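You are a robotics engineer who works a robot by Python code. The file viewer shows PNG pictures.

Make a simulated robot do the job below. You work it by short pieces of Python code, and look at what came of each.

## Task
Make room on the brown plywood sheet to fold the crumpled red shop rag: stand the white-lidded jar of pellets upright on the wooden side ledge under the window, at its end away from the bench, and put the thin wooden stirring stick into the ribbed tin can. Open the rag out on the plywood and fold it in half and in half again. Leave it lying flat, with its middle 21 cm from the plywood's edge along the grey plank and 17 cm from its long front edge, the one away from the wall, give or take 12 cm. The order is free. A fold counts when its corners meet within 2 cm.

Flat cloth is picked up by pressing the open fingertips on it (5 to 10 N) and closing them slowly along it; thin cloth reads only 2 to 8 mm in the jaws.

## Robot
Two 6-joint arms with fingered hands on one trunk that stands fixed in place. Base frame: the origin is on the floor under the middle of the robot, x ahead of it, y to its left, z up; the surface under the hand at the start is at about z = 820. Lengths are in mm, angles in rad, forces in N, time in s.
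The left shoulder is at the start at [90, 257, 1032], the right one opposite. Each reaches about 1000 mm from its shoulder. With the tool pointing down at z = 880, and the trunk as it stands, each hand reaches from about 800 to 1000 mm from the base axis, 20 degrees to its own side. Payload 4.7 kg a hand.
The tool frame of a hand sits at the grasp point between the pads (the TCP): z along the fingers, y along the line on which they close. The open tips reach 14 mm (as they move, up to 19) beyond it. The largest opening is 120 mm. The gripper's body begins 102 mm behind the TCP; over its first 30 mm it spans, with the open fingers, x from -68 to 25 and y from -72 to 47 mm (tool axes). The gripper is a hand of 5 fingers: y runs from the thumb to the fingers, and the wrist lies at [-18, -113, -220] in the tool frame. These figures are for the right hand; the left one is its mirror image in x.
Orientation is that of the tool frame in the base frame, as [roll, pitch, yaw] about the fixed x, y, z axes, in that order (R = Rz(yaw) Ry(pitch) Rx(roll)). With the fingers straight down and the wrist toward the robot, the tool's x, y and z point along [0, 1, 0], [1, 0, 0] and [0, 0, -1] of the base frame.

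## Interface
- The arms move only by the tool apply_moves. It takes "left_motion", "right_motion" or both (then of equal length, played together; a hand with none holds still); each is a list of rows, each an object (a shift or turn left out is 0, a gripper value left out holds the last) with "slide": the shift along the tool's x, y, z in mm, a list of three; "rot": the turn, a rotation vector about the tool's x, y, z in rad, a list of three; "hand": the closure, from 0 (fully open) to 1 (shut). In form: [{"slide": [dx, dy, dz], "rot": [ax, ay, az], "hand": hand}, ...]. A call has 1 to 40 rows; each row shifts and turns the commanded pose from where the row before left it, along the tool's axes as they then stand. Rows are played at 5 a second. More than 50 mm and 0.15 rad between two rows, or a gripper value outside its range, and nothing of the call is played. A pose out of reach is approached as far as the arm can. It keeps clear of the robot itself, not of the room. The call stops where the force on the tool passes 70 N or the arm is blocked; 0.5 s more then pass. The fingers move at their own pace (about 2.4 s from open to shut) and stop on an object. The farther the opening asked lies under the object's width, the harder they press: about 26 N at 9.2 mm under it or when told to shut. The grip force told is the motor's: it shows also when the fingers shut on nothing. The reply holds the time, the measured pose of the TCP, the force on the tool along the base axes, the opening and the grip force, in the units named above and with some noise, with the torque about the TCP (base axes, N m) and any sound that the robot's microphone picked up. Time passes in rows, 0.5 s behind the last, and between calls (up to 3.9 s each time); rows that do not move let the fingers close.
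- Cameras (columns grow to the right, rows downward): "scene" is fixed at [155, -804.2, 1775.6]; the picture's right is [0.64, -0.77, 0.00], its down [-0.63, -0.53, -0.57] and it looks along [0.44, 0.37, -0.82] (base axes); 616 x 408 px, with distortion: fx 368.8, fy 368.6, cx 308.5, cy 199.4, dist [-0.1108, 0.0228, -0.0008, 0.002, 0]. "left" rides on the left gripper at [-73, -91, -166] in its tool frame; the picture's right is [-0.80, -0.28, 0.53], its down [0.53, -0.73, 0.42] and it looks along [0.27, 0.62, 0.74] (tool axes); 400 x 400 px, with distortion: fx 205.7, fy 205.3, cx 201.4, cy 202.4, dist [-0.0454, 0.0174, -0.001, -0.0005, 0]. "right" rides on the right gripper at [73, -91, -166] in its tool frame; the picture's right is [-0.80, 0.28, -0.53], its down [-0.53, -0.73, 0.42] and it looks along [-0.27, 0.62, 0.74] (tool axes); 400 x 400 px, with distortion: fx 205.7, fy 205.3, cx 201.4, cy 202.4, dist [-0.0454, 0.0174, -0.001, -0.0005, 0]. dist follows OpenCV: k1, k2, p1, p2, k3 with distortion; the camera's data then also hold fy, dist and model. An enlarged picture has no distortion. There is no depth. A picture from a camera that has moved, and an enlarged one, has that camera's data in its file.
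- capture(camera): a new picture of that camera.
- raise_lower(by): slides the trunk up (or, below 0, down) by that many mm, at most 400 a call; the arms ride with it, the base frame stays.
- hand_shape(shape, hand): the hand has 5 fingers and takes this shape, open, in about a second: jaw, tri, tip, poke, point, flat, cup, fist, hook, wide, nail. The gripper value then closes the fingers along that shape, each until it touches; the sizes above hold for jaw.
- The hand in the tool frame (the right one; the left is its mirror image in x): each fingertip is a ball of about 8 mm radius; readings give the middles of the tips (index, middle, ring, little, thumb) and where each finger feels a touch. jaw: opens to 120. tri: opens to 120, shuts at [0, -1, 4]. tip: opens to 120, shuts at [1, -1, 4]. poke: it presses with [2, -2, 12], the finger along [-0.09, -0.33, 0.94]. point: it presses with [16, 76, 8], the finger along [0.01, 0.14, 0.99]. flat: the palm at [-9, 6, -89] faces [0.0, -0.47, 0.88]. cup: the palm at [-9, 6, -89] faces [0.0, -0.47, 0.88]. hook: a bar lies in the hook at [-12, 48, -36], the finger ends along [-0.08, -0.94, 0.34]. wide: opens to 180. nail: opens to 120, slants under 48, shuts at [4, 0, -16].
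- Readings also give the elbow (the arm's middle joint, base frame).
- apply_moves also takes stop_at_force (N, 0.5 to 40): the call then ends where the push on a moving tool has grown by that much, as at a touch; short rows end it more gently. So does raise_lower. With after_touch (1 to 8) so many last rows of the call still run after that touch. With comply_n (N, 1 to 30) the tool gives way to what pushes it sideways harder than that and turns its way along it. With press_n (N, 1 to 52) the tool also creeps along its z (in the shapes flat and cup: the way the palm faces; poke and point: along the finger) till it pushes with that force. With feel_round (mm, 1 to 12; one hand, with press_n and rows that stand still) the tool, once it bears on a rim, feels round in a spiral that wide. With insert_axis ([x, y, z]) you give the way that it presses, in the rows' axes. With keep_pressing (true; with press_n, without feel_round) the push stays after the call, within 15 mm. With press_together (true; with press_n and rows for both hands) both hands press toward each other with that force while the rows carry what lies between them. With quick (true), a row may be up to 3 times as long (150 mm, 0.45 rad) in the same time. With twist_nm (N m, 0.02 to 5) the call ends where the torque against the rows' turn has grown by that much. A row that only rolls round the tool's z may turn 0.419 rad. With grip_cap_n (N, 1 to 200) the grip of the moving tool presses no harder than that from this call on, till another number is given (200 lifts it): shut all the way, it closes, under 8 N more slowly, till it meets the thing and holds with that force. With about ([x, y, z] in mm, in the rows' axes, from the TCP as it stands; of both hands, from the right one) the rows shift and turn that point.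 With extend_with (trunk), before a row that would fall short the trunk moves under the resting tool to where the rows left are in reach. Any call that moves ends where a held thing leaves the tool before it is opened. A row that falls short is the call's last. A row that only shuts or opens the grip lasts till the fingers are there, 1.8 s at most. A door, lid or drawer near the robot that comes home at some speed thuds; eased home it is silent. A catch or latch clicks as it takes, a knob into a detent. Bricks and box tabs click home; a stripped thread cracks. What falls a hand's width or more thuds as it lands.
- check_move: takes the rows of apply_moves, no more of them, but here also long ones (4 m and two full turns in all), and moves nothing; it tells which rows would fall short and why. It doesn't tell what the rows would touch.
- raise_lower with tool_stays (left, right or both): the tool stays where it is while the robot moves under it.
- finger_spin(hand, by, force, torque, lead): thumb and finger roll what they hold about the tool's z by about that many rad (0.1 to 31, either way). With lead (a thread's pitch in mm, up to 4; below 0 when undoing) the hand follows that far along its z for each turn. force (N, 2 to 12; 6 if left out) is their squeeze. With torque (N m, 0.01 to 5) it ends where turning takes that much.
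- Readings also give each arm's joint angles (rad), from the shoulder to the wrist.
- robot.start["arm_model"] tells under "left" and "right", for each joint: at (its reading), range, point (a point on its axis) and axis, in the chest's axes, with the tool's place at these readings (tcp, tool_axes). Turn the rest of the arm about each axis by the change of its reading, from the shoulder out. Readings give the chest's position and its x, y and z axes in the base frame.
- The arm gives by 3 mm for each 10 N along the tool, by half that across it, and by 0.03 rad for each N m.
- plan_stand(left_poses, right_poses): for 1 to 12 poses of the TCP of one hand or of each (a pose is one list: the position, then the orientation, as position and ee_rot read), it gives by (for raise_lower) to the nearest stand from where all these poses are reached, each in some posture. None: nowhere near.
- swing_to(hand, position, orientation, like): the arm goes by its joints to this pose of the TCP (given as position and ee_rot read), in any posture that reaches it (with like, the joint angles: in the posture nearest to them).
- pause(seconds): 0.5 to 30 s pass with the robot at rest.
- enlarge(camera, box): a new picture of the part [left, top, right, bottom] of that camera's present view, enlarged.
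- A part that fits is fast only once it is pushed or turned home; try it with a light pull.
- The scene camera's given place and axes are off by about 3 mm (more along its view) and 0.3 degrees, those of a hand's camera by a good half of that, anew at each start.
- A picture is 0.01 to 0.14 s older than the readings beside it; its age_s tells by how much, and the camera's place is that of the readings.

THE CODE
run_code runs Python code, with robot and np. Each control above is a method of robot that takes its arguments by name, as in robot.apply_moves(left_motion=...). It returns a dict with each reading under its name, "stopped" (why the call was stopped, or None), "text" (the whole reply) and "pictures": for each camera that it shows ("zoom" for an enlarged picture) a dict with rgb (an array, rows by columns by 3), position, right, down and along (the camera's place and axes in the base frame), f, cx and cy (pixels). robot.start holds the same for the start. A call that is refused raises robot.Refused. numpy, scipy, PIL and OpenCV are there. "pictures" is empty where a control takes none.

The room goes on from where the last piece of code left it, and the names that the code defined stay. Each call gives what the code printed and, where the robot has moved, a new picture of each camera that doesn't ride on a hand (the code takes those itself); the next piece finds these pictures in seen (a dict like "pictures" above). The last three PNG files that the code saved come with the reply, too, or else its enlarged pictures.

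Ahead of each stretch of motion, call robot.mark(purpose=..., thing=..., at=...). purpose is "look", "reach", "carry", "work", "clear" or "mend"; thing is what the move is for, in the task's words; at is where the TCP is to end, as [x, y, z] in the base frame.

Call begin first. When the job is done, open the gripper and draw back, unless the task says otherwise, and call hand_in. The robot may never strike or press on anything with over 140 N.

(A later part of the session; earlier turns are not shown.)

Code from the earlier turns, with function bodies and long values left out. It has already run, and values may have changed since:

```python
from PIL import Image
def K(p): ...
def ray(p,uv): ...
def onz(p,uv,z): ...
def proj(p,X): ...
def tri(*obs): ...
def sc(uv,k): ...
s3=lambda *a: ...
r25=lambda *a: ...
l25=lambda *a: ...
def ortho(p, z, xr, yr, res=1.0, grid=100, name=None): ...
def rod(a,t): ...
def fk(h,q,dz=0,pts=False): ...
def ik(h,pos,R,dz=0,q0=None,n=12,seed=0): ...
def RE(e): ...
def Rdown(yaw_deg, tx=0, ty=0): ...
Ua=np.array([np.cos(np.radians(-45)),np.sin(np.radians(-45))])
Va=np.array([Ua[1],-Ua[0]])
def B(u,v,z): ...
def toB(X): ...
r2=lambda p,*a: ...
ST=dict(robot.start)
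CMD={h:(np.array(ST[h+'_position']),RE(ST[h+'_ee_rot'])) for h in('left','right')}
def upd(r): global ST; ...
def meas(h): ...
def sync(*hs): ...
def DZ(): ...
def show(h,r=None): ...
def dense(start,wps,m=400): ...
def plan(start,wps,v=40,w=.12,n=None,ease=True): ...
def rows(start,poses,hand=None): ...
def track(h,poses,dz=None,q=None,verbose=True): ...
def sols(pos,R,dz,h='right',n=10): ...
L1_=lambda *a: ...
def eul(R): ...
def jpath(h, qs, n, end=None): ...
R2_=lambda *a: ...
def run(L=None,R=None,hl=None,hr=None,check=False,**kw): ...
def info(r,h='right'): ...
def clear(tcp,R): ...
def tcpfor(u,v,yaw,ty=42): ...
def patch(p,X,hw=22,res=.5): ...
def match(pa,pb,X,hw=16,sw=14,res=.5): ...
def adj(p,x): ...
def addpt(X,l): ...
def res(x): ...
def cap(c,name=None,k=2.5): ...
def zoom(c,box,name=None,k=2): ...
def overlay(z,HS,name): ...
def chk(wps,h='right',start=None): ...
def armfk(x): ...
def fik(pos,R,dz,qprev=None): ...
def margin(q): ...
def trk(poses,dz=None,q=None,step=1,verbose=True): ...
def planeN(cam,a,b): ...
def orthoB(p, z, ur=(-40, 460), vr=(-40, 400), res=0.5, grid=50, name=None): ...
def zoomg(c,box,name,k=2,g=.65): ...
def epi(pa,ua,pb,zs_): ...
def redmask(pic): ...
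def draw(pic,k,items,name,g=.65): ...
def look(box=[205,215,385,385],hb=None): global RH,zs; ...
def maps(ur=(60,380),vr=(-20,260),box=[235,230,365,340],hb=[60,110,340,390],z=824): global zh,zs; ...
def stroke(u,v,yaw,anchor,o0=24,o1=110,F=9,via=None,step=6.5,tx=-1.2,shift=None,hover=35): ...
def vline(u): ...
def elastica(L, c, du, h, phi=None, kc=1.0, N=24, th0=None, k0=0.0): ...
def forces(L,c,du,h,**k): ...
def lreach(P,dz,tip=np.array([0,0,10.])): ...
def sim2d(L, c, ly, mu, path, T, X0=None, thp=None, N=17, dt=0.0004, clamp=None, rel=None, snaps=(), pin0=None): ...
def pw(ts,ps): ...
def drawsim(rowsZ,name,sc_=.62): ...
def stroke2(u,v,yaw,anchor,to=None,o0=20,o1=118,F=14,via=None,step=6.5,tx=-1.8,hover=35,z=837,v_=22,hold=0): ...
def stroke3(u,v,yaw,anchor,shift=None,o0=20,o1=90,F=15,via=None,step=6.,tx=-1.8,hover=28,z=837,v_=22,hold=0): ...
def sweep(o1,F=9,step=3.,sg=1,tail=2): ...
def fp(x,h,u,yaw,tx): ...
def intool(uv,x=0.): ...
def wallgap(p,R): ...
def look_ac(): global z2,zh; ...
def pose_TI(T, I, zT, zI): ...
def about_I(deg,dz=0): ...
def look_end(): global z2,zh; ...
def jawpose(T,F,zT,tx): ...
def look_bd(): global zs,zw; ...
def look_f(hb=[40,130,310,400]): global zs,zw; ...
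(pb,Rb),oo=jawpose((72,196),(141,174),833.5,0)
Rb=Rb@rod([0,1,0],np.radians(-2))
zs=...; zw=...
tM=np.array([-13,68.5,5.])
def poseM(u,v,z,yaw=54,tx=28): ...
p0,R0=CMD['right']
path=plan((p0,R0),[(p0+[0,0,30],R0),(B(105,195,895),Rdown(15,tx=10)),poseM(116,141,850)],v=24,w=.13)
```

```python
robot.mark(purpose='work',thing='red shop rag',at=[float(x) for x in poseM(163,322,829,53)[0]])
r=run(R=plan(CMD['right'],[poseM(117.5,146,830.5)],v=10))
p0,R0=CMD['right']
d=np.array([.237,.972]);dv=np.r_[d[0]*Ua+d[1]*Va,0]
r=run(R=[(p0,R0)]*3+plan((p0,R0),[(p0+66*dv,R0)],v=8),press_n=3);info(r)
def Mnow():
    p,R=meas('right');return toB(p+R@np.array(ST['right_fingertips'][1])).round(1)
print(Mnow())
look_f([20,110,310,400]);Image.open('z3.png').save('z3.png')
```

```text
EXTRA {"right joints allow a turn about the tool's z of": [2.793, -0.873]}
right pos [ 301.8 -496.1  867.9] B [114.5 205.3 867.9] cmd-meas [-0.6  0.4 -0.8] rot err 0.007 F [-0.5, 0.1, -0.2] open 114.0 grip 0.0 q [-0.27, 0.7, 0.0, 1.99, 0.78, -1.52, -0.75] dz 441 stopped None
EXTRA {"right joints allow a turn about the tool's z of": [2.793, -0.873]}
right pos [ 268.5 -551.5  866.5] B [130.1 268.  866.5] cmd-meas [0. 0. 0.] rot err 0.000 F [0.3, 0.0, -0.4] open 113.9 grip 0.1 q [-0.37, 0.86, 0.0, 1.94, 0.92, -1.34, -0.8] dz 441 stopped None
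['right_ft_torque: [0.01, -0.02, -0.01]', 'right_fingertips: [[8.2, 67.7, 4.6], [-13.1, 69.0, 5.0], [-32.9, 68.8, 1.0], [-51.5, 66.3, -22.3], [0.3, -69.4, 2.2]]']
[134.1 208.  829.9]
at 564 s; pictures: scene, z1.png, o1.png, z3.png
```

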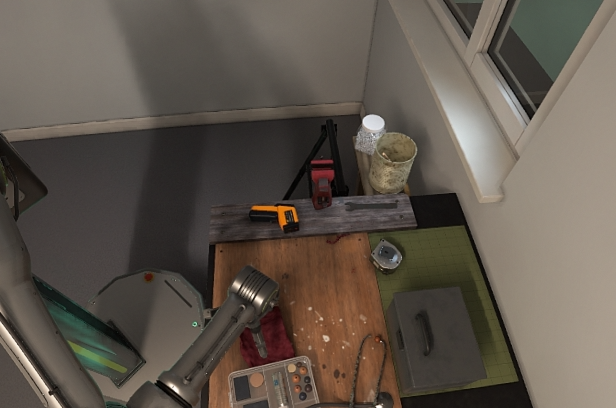

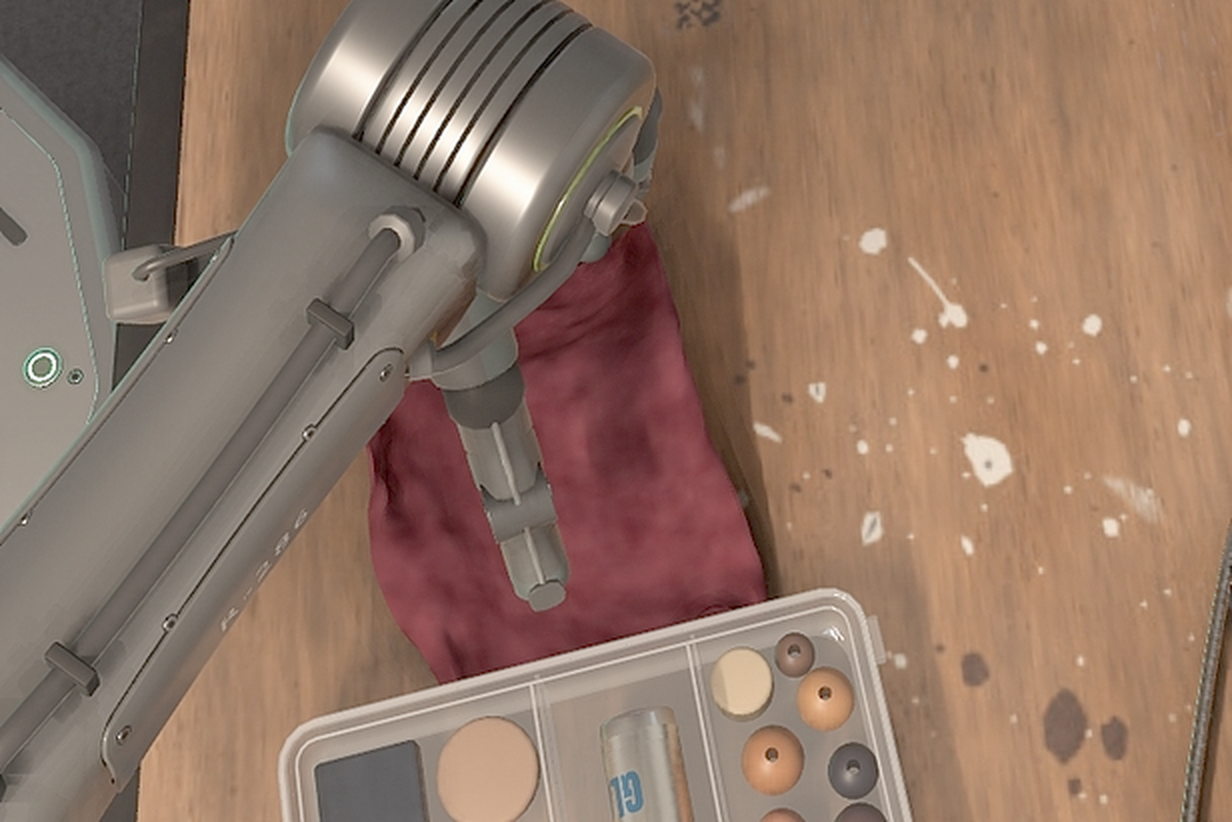

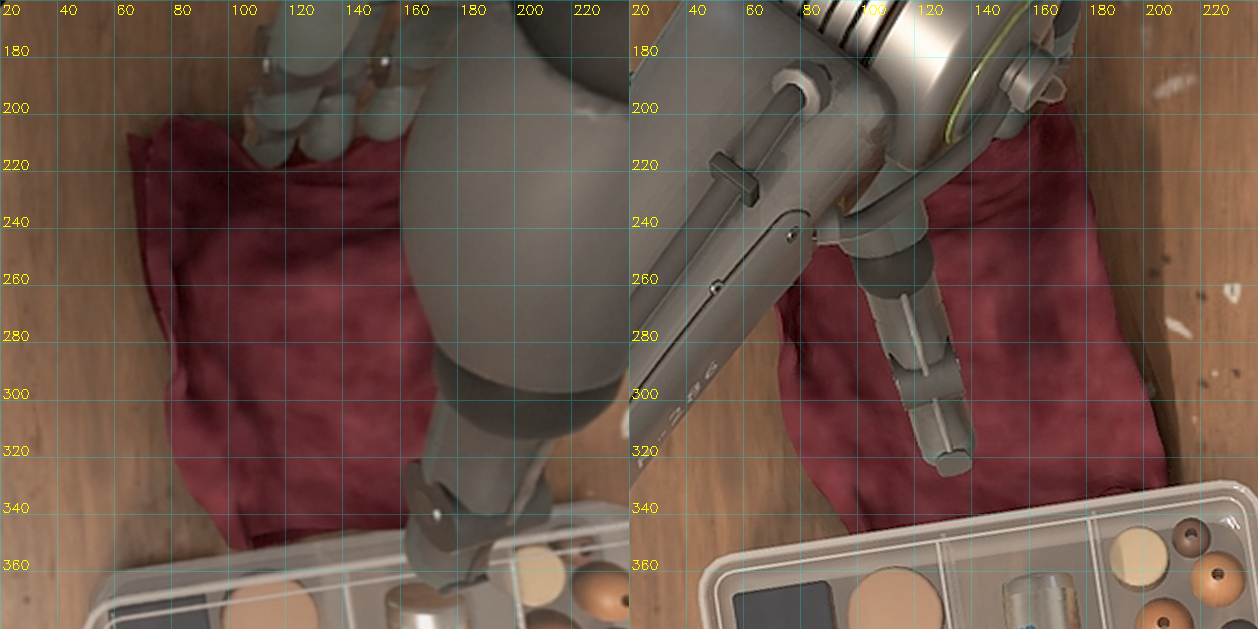

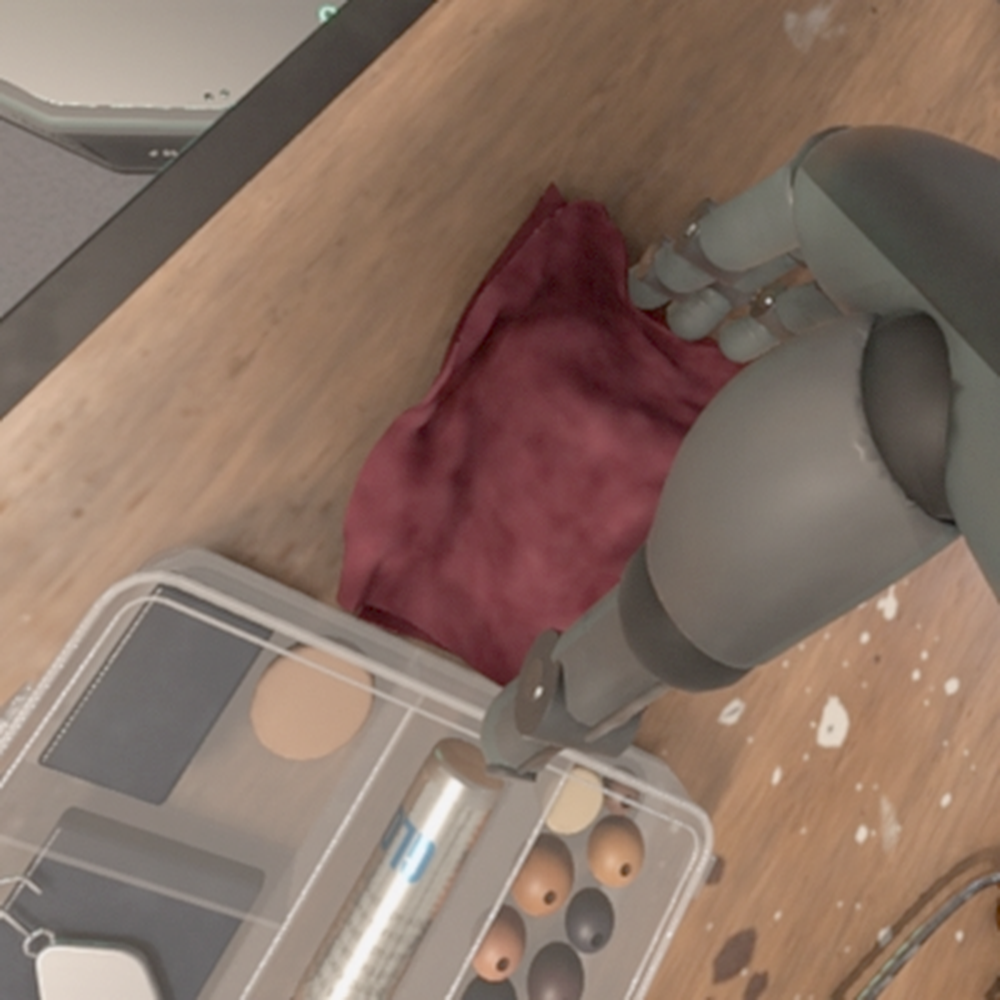

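```python
p0,R0=CMD['right']
d=np.array([.2,.98]);dv=np.r_[d[0]*Ua+d[1]*Va,0]
r=run(R=plan((p0,R0),[(p0+45*dv,R0)],v=9),press_n=3);info(r)
print(Mnow())
look_f([20,110,310,400]);Image.open('z3.png').save('z3.png')
```

```text
EXTRA {"right joints allow a turn about the tool's z of": [2.793, -1.047]}
right pos [ 244.2 -589.9  867.8] B [140.1 312.3 867.8] cmd-meas [0. 0. 0.] rot err 0.000 F [-0.6, 0.8, -0.3] open 114.1 grip 0.1 q [-0.45, 0.95, 0.0, 1.88, 1.01, -1.22, -0.85] dz 441 stopped None
['right_ft_torque: [0.02, -0.02, 0.0]', 'right_fingertips: [[8.2, 67.7, 4.6], [-13.7, 68.5, 5.1], [-32.9, 68.8, 1.0], [-51.5, 66.3, -22.3], [0.3, -69.4, 2.2]]']
[144.8 252.7 831.3]
at 570 s; pictures: scene, z1.png, o1.png, z3.png
```

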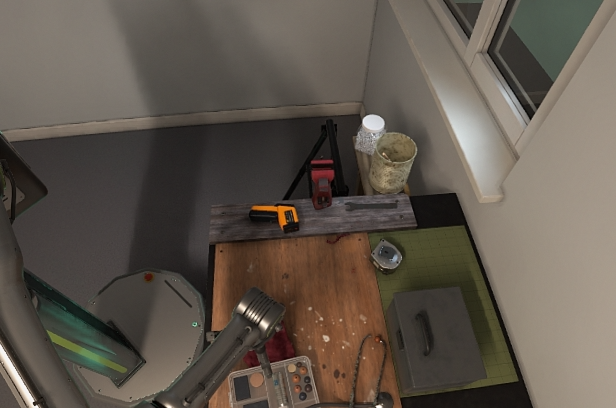

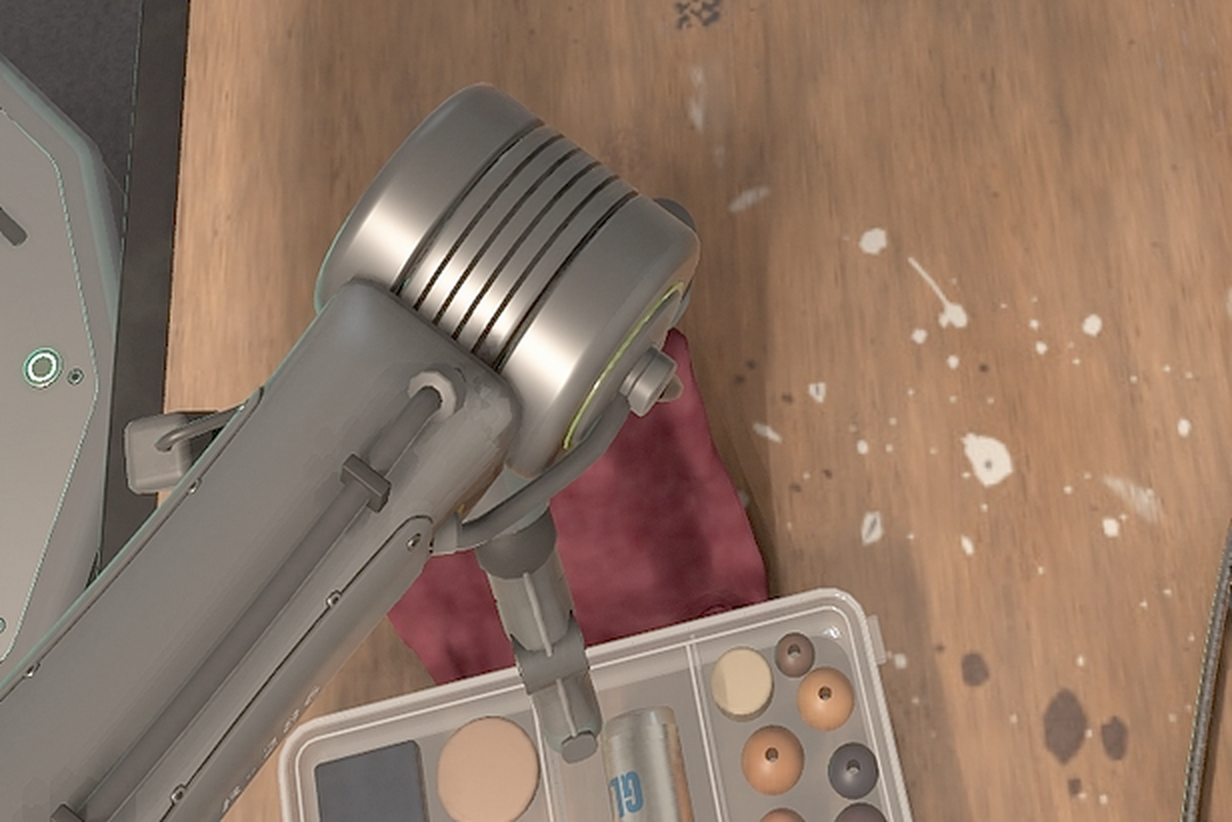

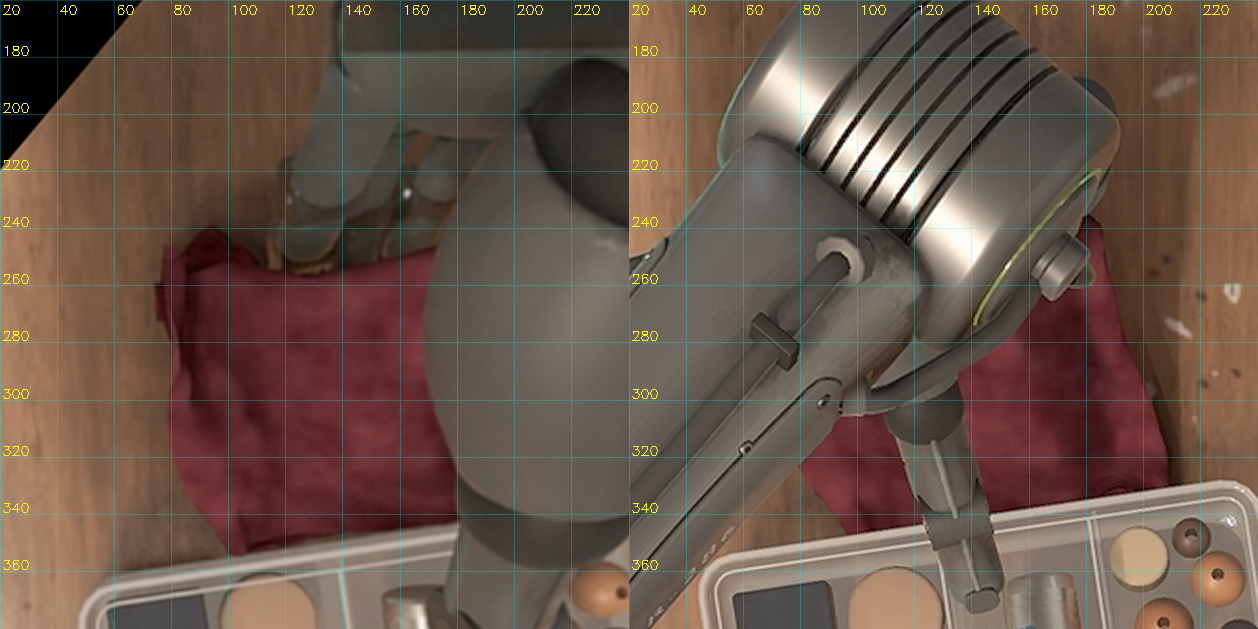

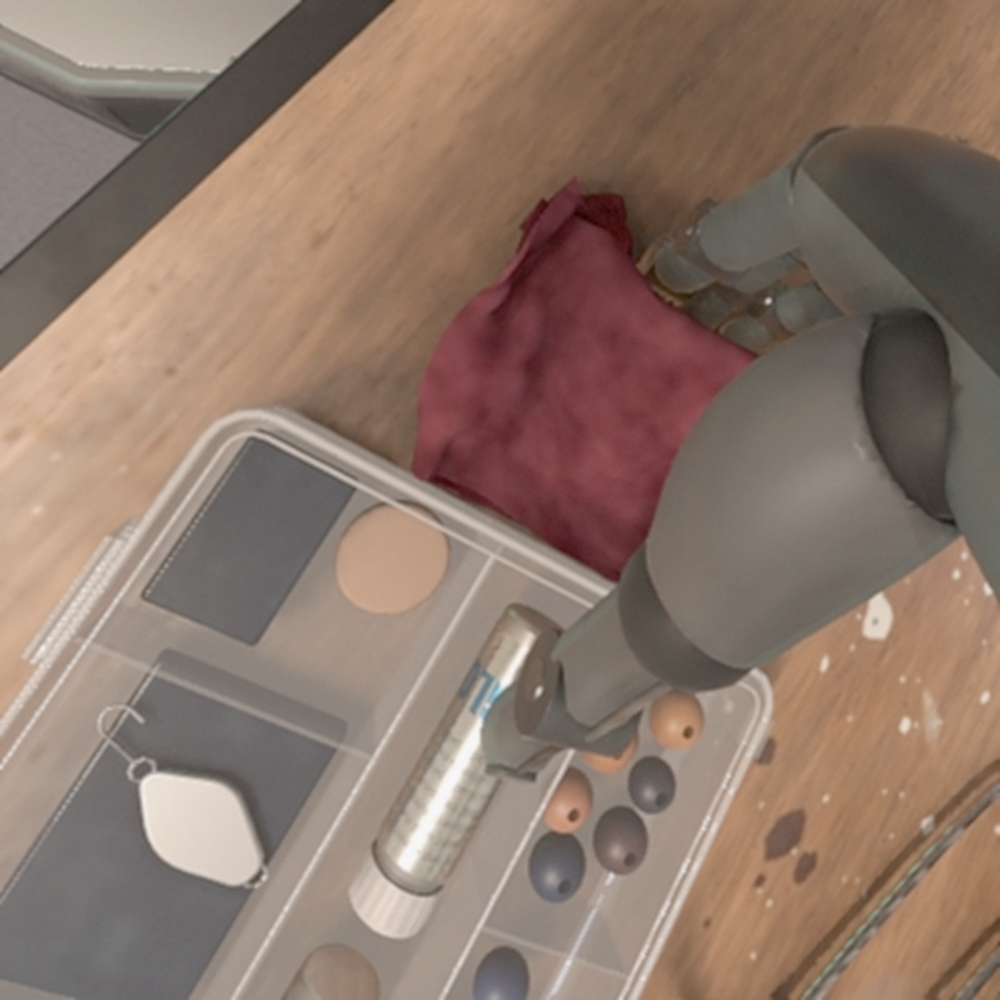

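```python
p0,R0=CMD['right']
dv=np.r_[20.5*Ua+66*Va,-1.2]
r=run(R=plan((p0,R0),[(p0+dv,R0)],v=9));info(r)
print(Mnow())
look_f([20,110,310,400]);zq=zoomg('right',[110,130,270,290],'z2.png',2.5,.6)
```

```text
EXTRA {"right joints allow a turn about the tool's z of": [2.967, -1.222]}
right pos [ 210.5 -649.6  867.6] B [158.5 378.4 867.6] cmd-meas [ 1.5 -1.5 -1. ] rot err 0.004 F [0.8, 1.8, 3.1] open 114.1 grip 0.1 q [-0.53, 1.06, 0.0, 1.76, 1.17, -1.06, -0.99] dz 441 stopped None
['right_ft_torque: [0.1, -0.12, 0.04]', 'right_fingertips: [[7.5, 67.7, 4.6], [-13.8, 68.1, 4.6], [-33.7, 68.6, 0.0], [-51.5, 66.3, -22.3], [0.3, -69.4, 2.2]]']
[163.1 318.9 831.7]
at 574 s; pictures: scene, z1.png, o1.png, z2.png
```

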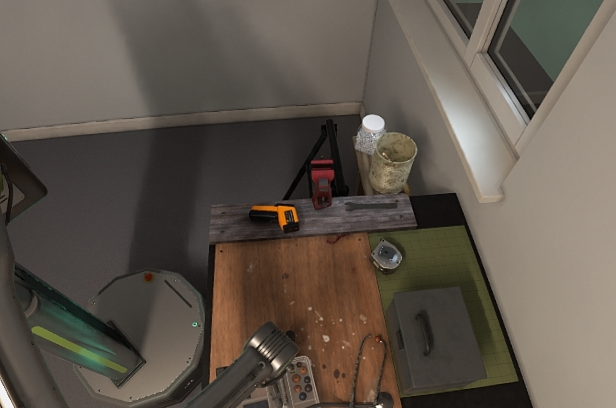

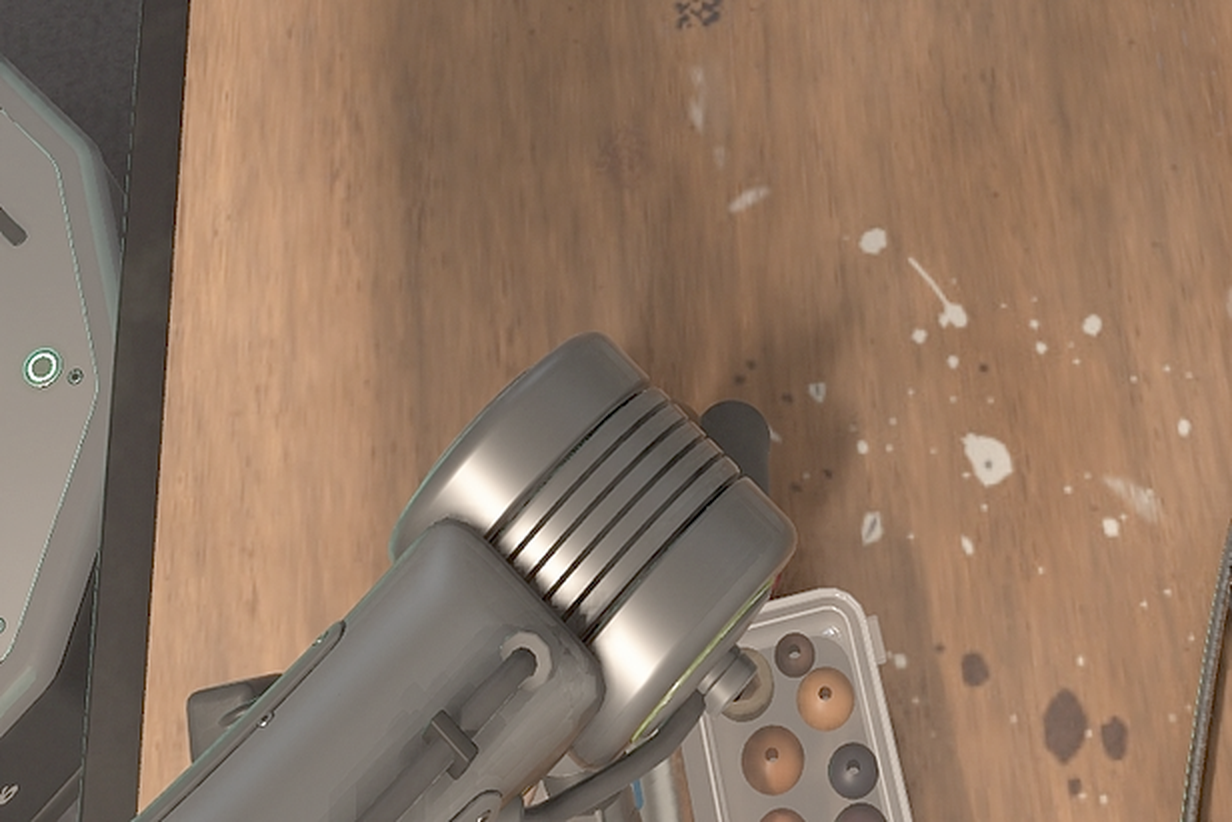

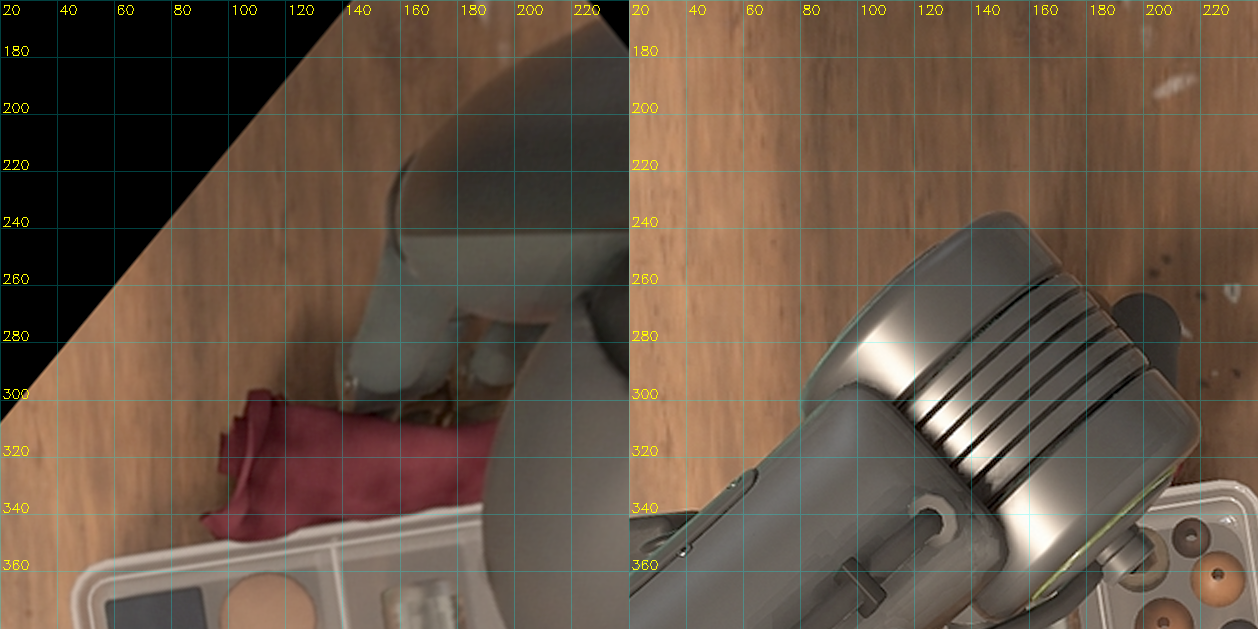

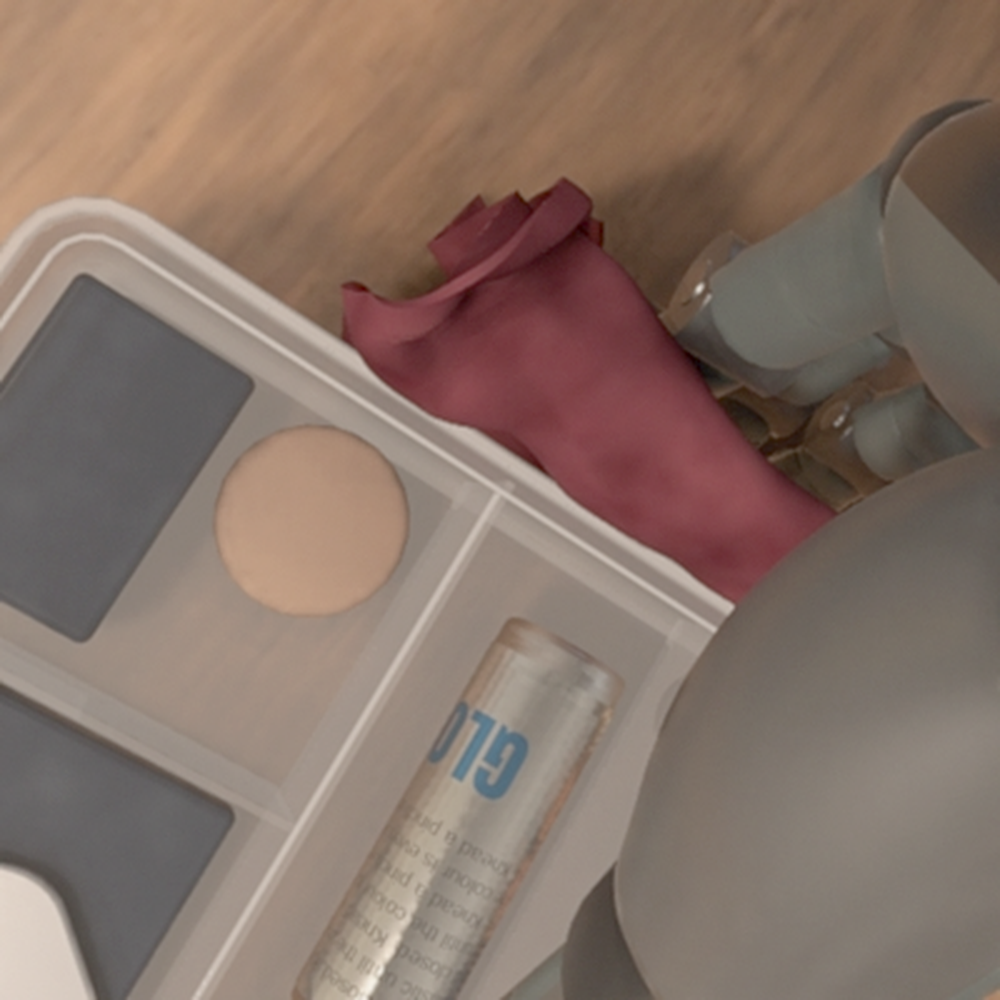

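```python
r=upd(robot.pause(seconds=20))
p0,R0=CMD['right']
nv=np.r_[.14*Ua+.99*Va,0]
r=run(R=plan((p0,R0),[(p0+[0,0,4.5],R0),(p0+[0,0,5]-25*nv,R0)],v=6));info(r)
print(Mnow())
look_f([20,110,310,400]);zq=zoomg('right',[110,130,270,290],'z2.png',2.5,.6)
```

```text
EXTRA {"right joints allow a turn about the tool's z of": [2.793, -1.047]}
right pos [ 225.9 -629.3  871.5] B [155.  353.1 871.5] cmd-meas [ 1.2 -1.8  0.1] rot err 0.003 F [0.9, -0.5, -0.4] open 113.1 grip 0.1 q [-0.5, 1.04, 0.0, 1.81, 1.11, -1.12, -0.92] dz 441 stopped None
['right_ft_torque: [0.01, 0.0, 0.01]', 'right_fingertips: [[7.5, 67.7, 4.6], [-13.0, 68.4, 3.7], [-31.2, 69.3, 0.8], [-51.5, 66.3, -22.3], [0.0, -70.1, 1.9]]']
[158.9 293.1 836.2]
at 600 s; pictures: scene, z1.png, o1.png, z2.png
```

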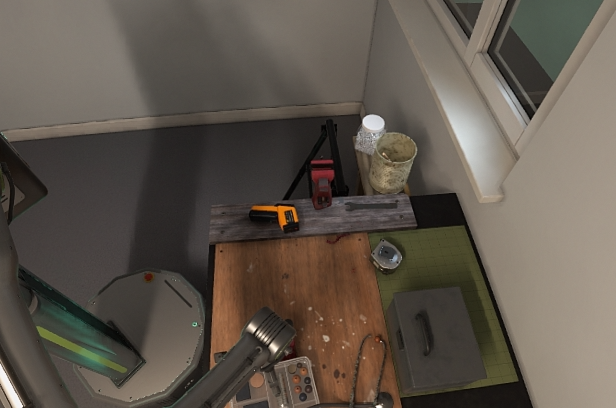

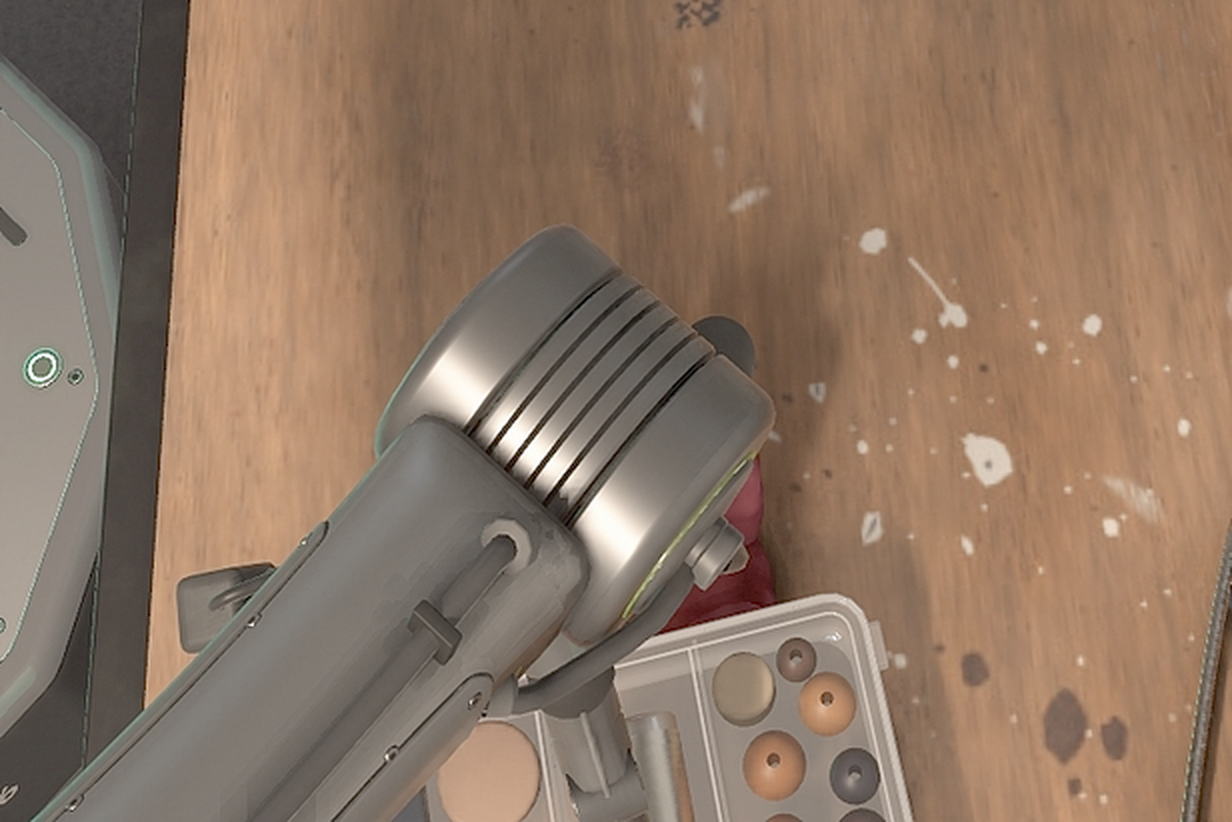

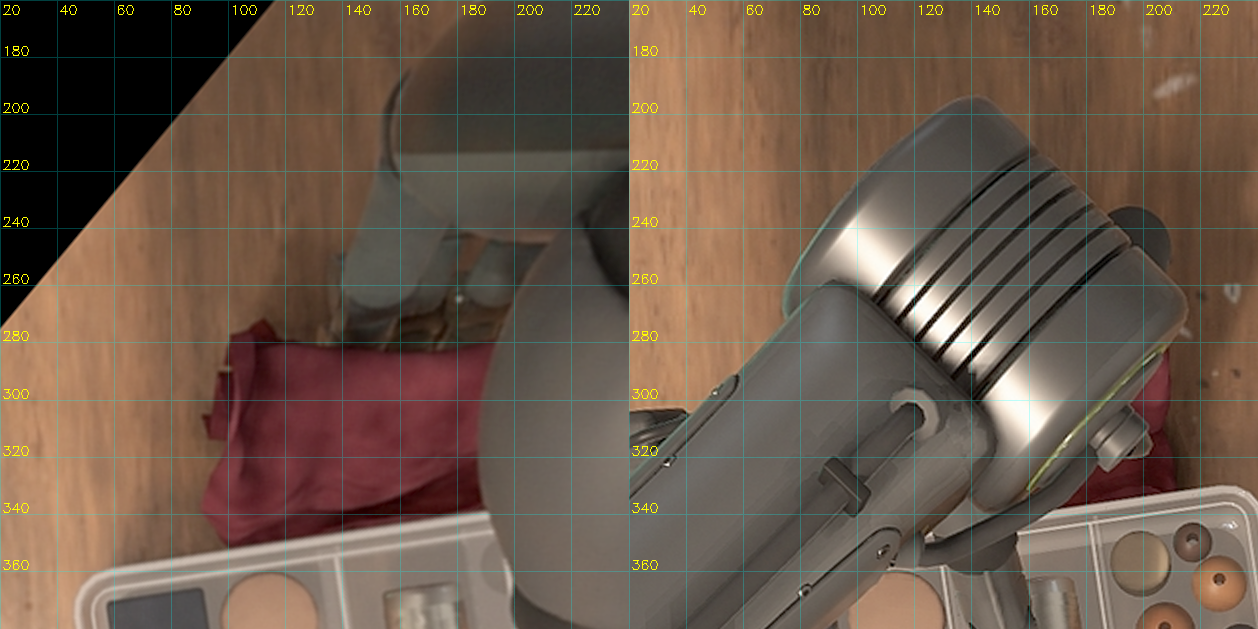

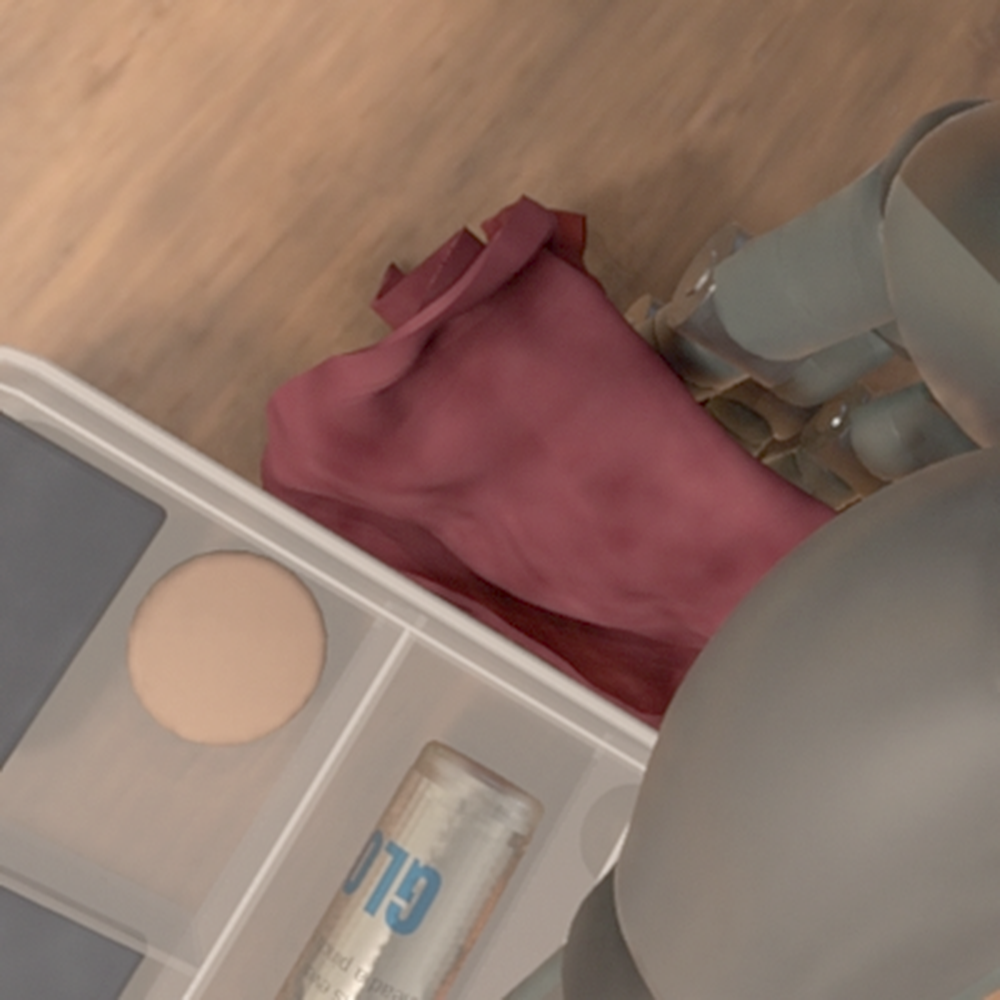

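```python
zq=zoomg('right',[145,150,225,230],'z2.png',2.5,.5)
print(toB(np.array(zq['position'])))
```

```text
[  81.7  367.4 1059.9]
at 602 s; pictures: z2.png
```

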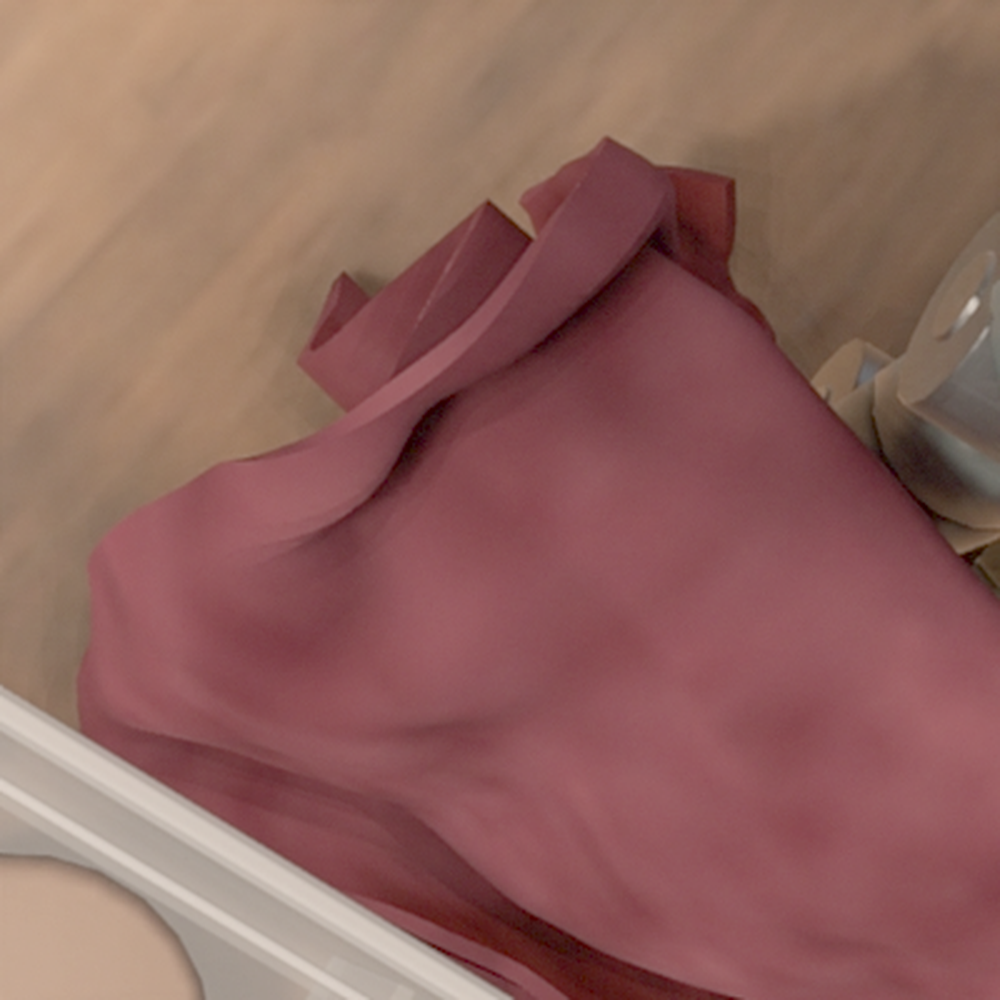

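```python
p0,R0=CMD['right']
r=run(R=plan((p0,R0),[(p0-40*nv,R0)],v=8));info(r)
print(Mnow())
look_f([20,110,310,400]);zq=zoomg('right',[100,140,250,290],'z2.png',2.5,.6)
```

```text
EXTRA {"right joints allow a turn about the tool's z of": [2.793, -1.047]}
right pos [ 250.  -598.6  871.2] B [150.3 314.4 871.2] cmd-meas [ 1.1 -0.5  0.4] rot err 0.002 F [-0.3, 0.1, -0.3] open 113.1 grip 0.2 q [-0.43, 0.97, 0.0, 1.86, 1.03, -1.22, -0.86] dz 441 stopped None
['right_ft_torque: [0.01, 0.03, -0.02]', 'right_fingertips: [[7.5, 67.7, 4.6], [-13.0, 68.4, 3.7], [-31.2, 69.3, 0.8], [-51.5, 66.3, -22.3], [0.0, -70.1, 1.9]]']
[154.3 254.4 835.9]
at 610 s; pictures: scene, z1.png, o1.png, z2.png
```

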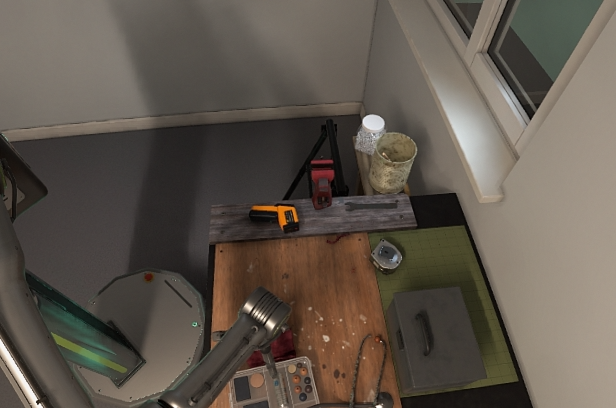

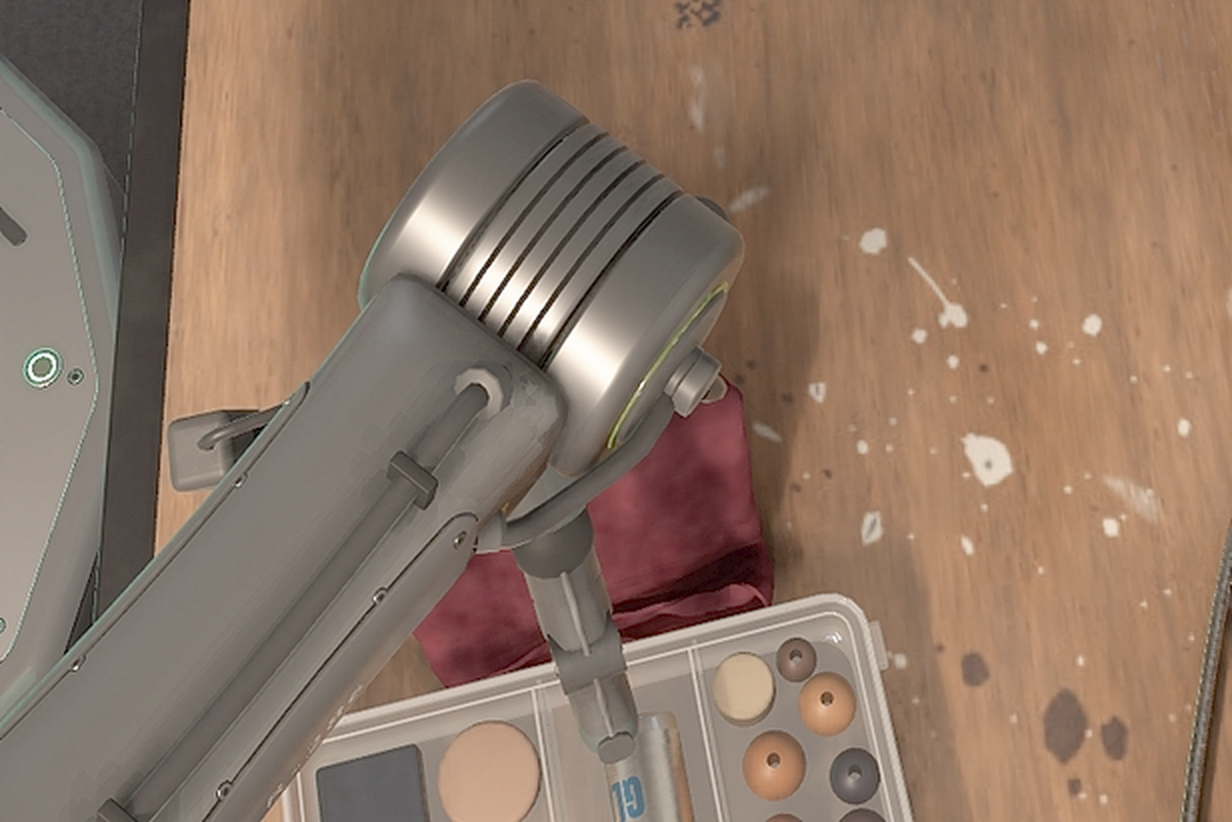

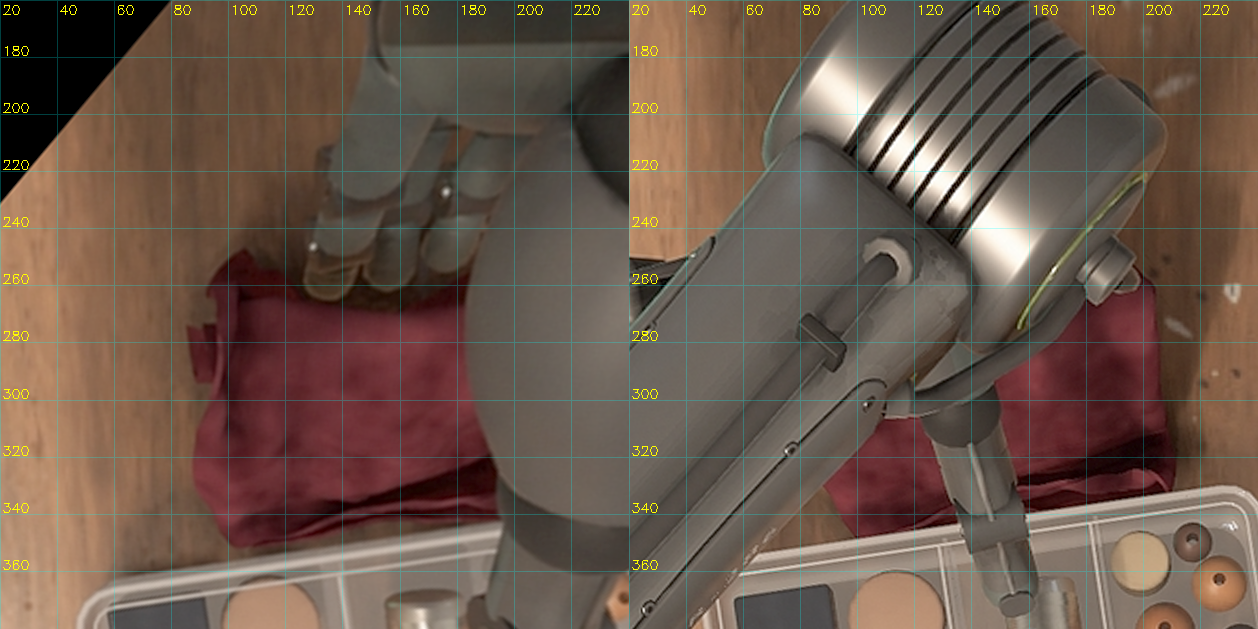

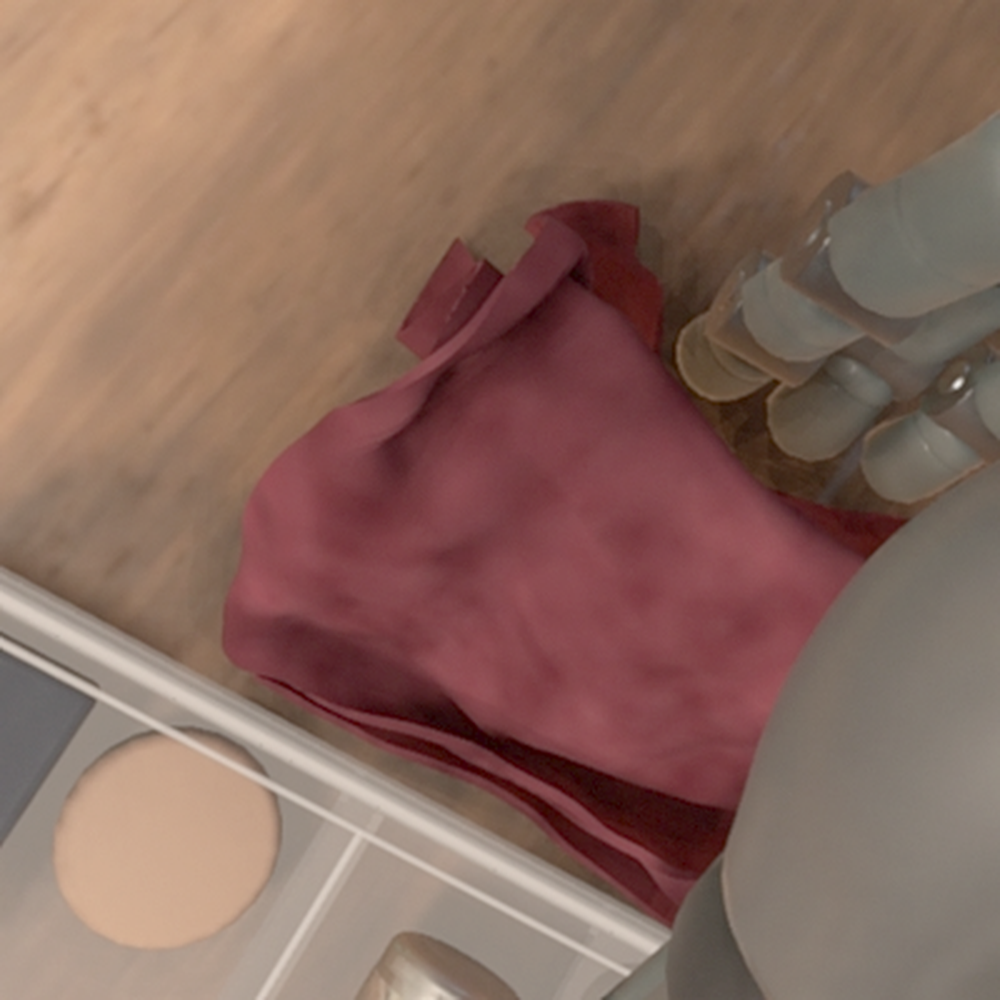

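```python
zp=zoomg('scene',[205,185,395,275],'z1.png',2.2,.7)
Image.fromarray(orthoB(zp,820,(-20,460),(-140,80),res=.4,grid=20)).save('o1.png')
zq=zoomg('scene',[250,315,310,365],'z2.png',2.,.55)
```

```text
at 614 s; pictures: z1.png, o1.png, z2.png
```

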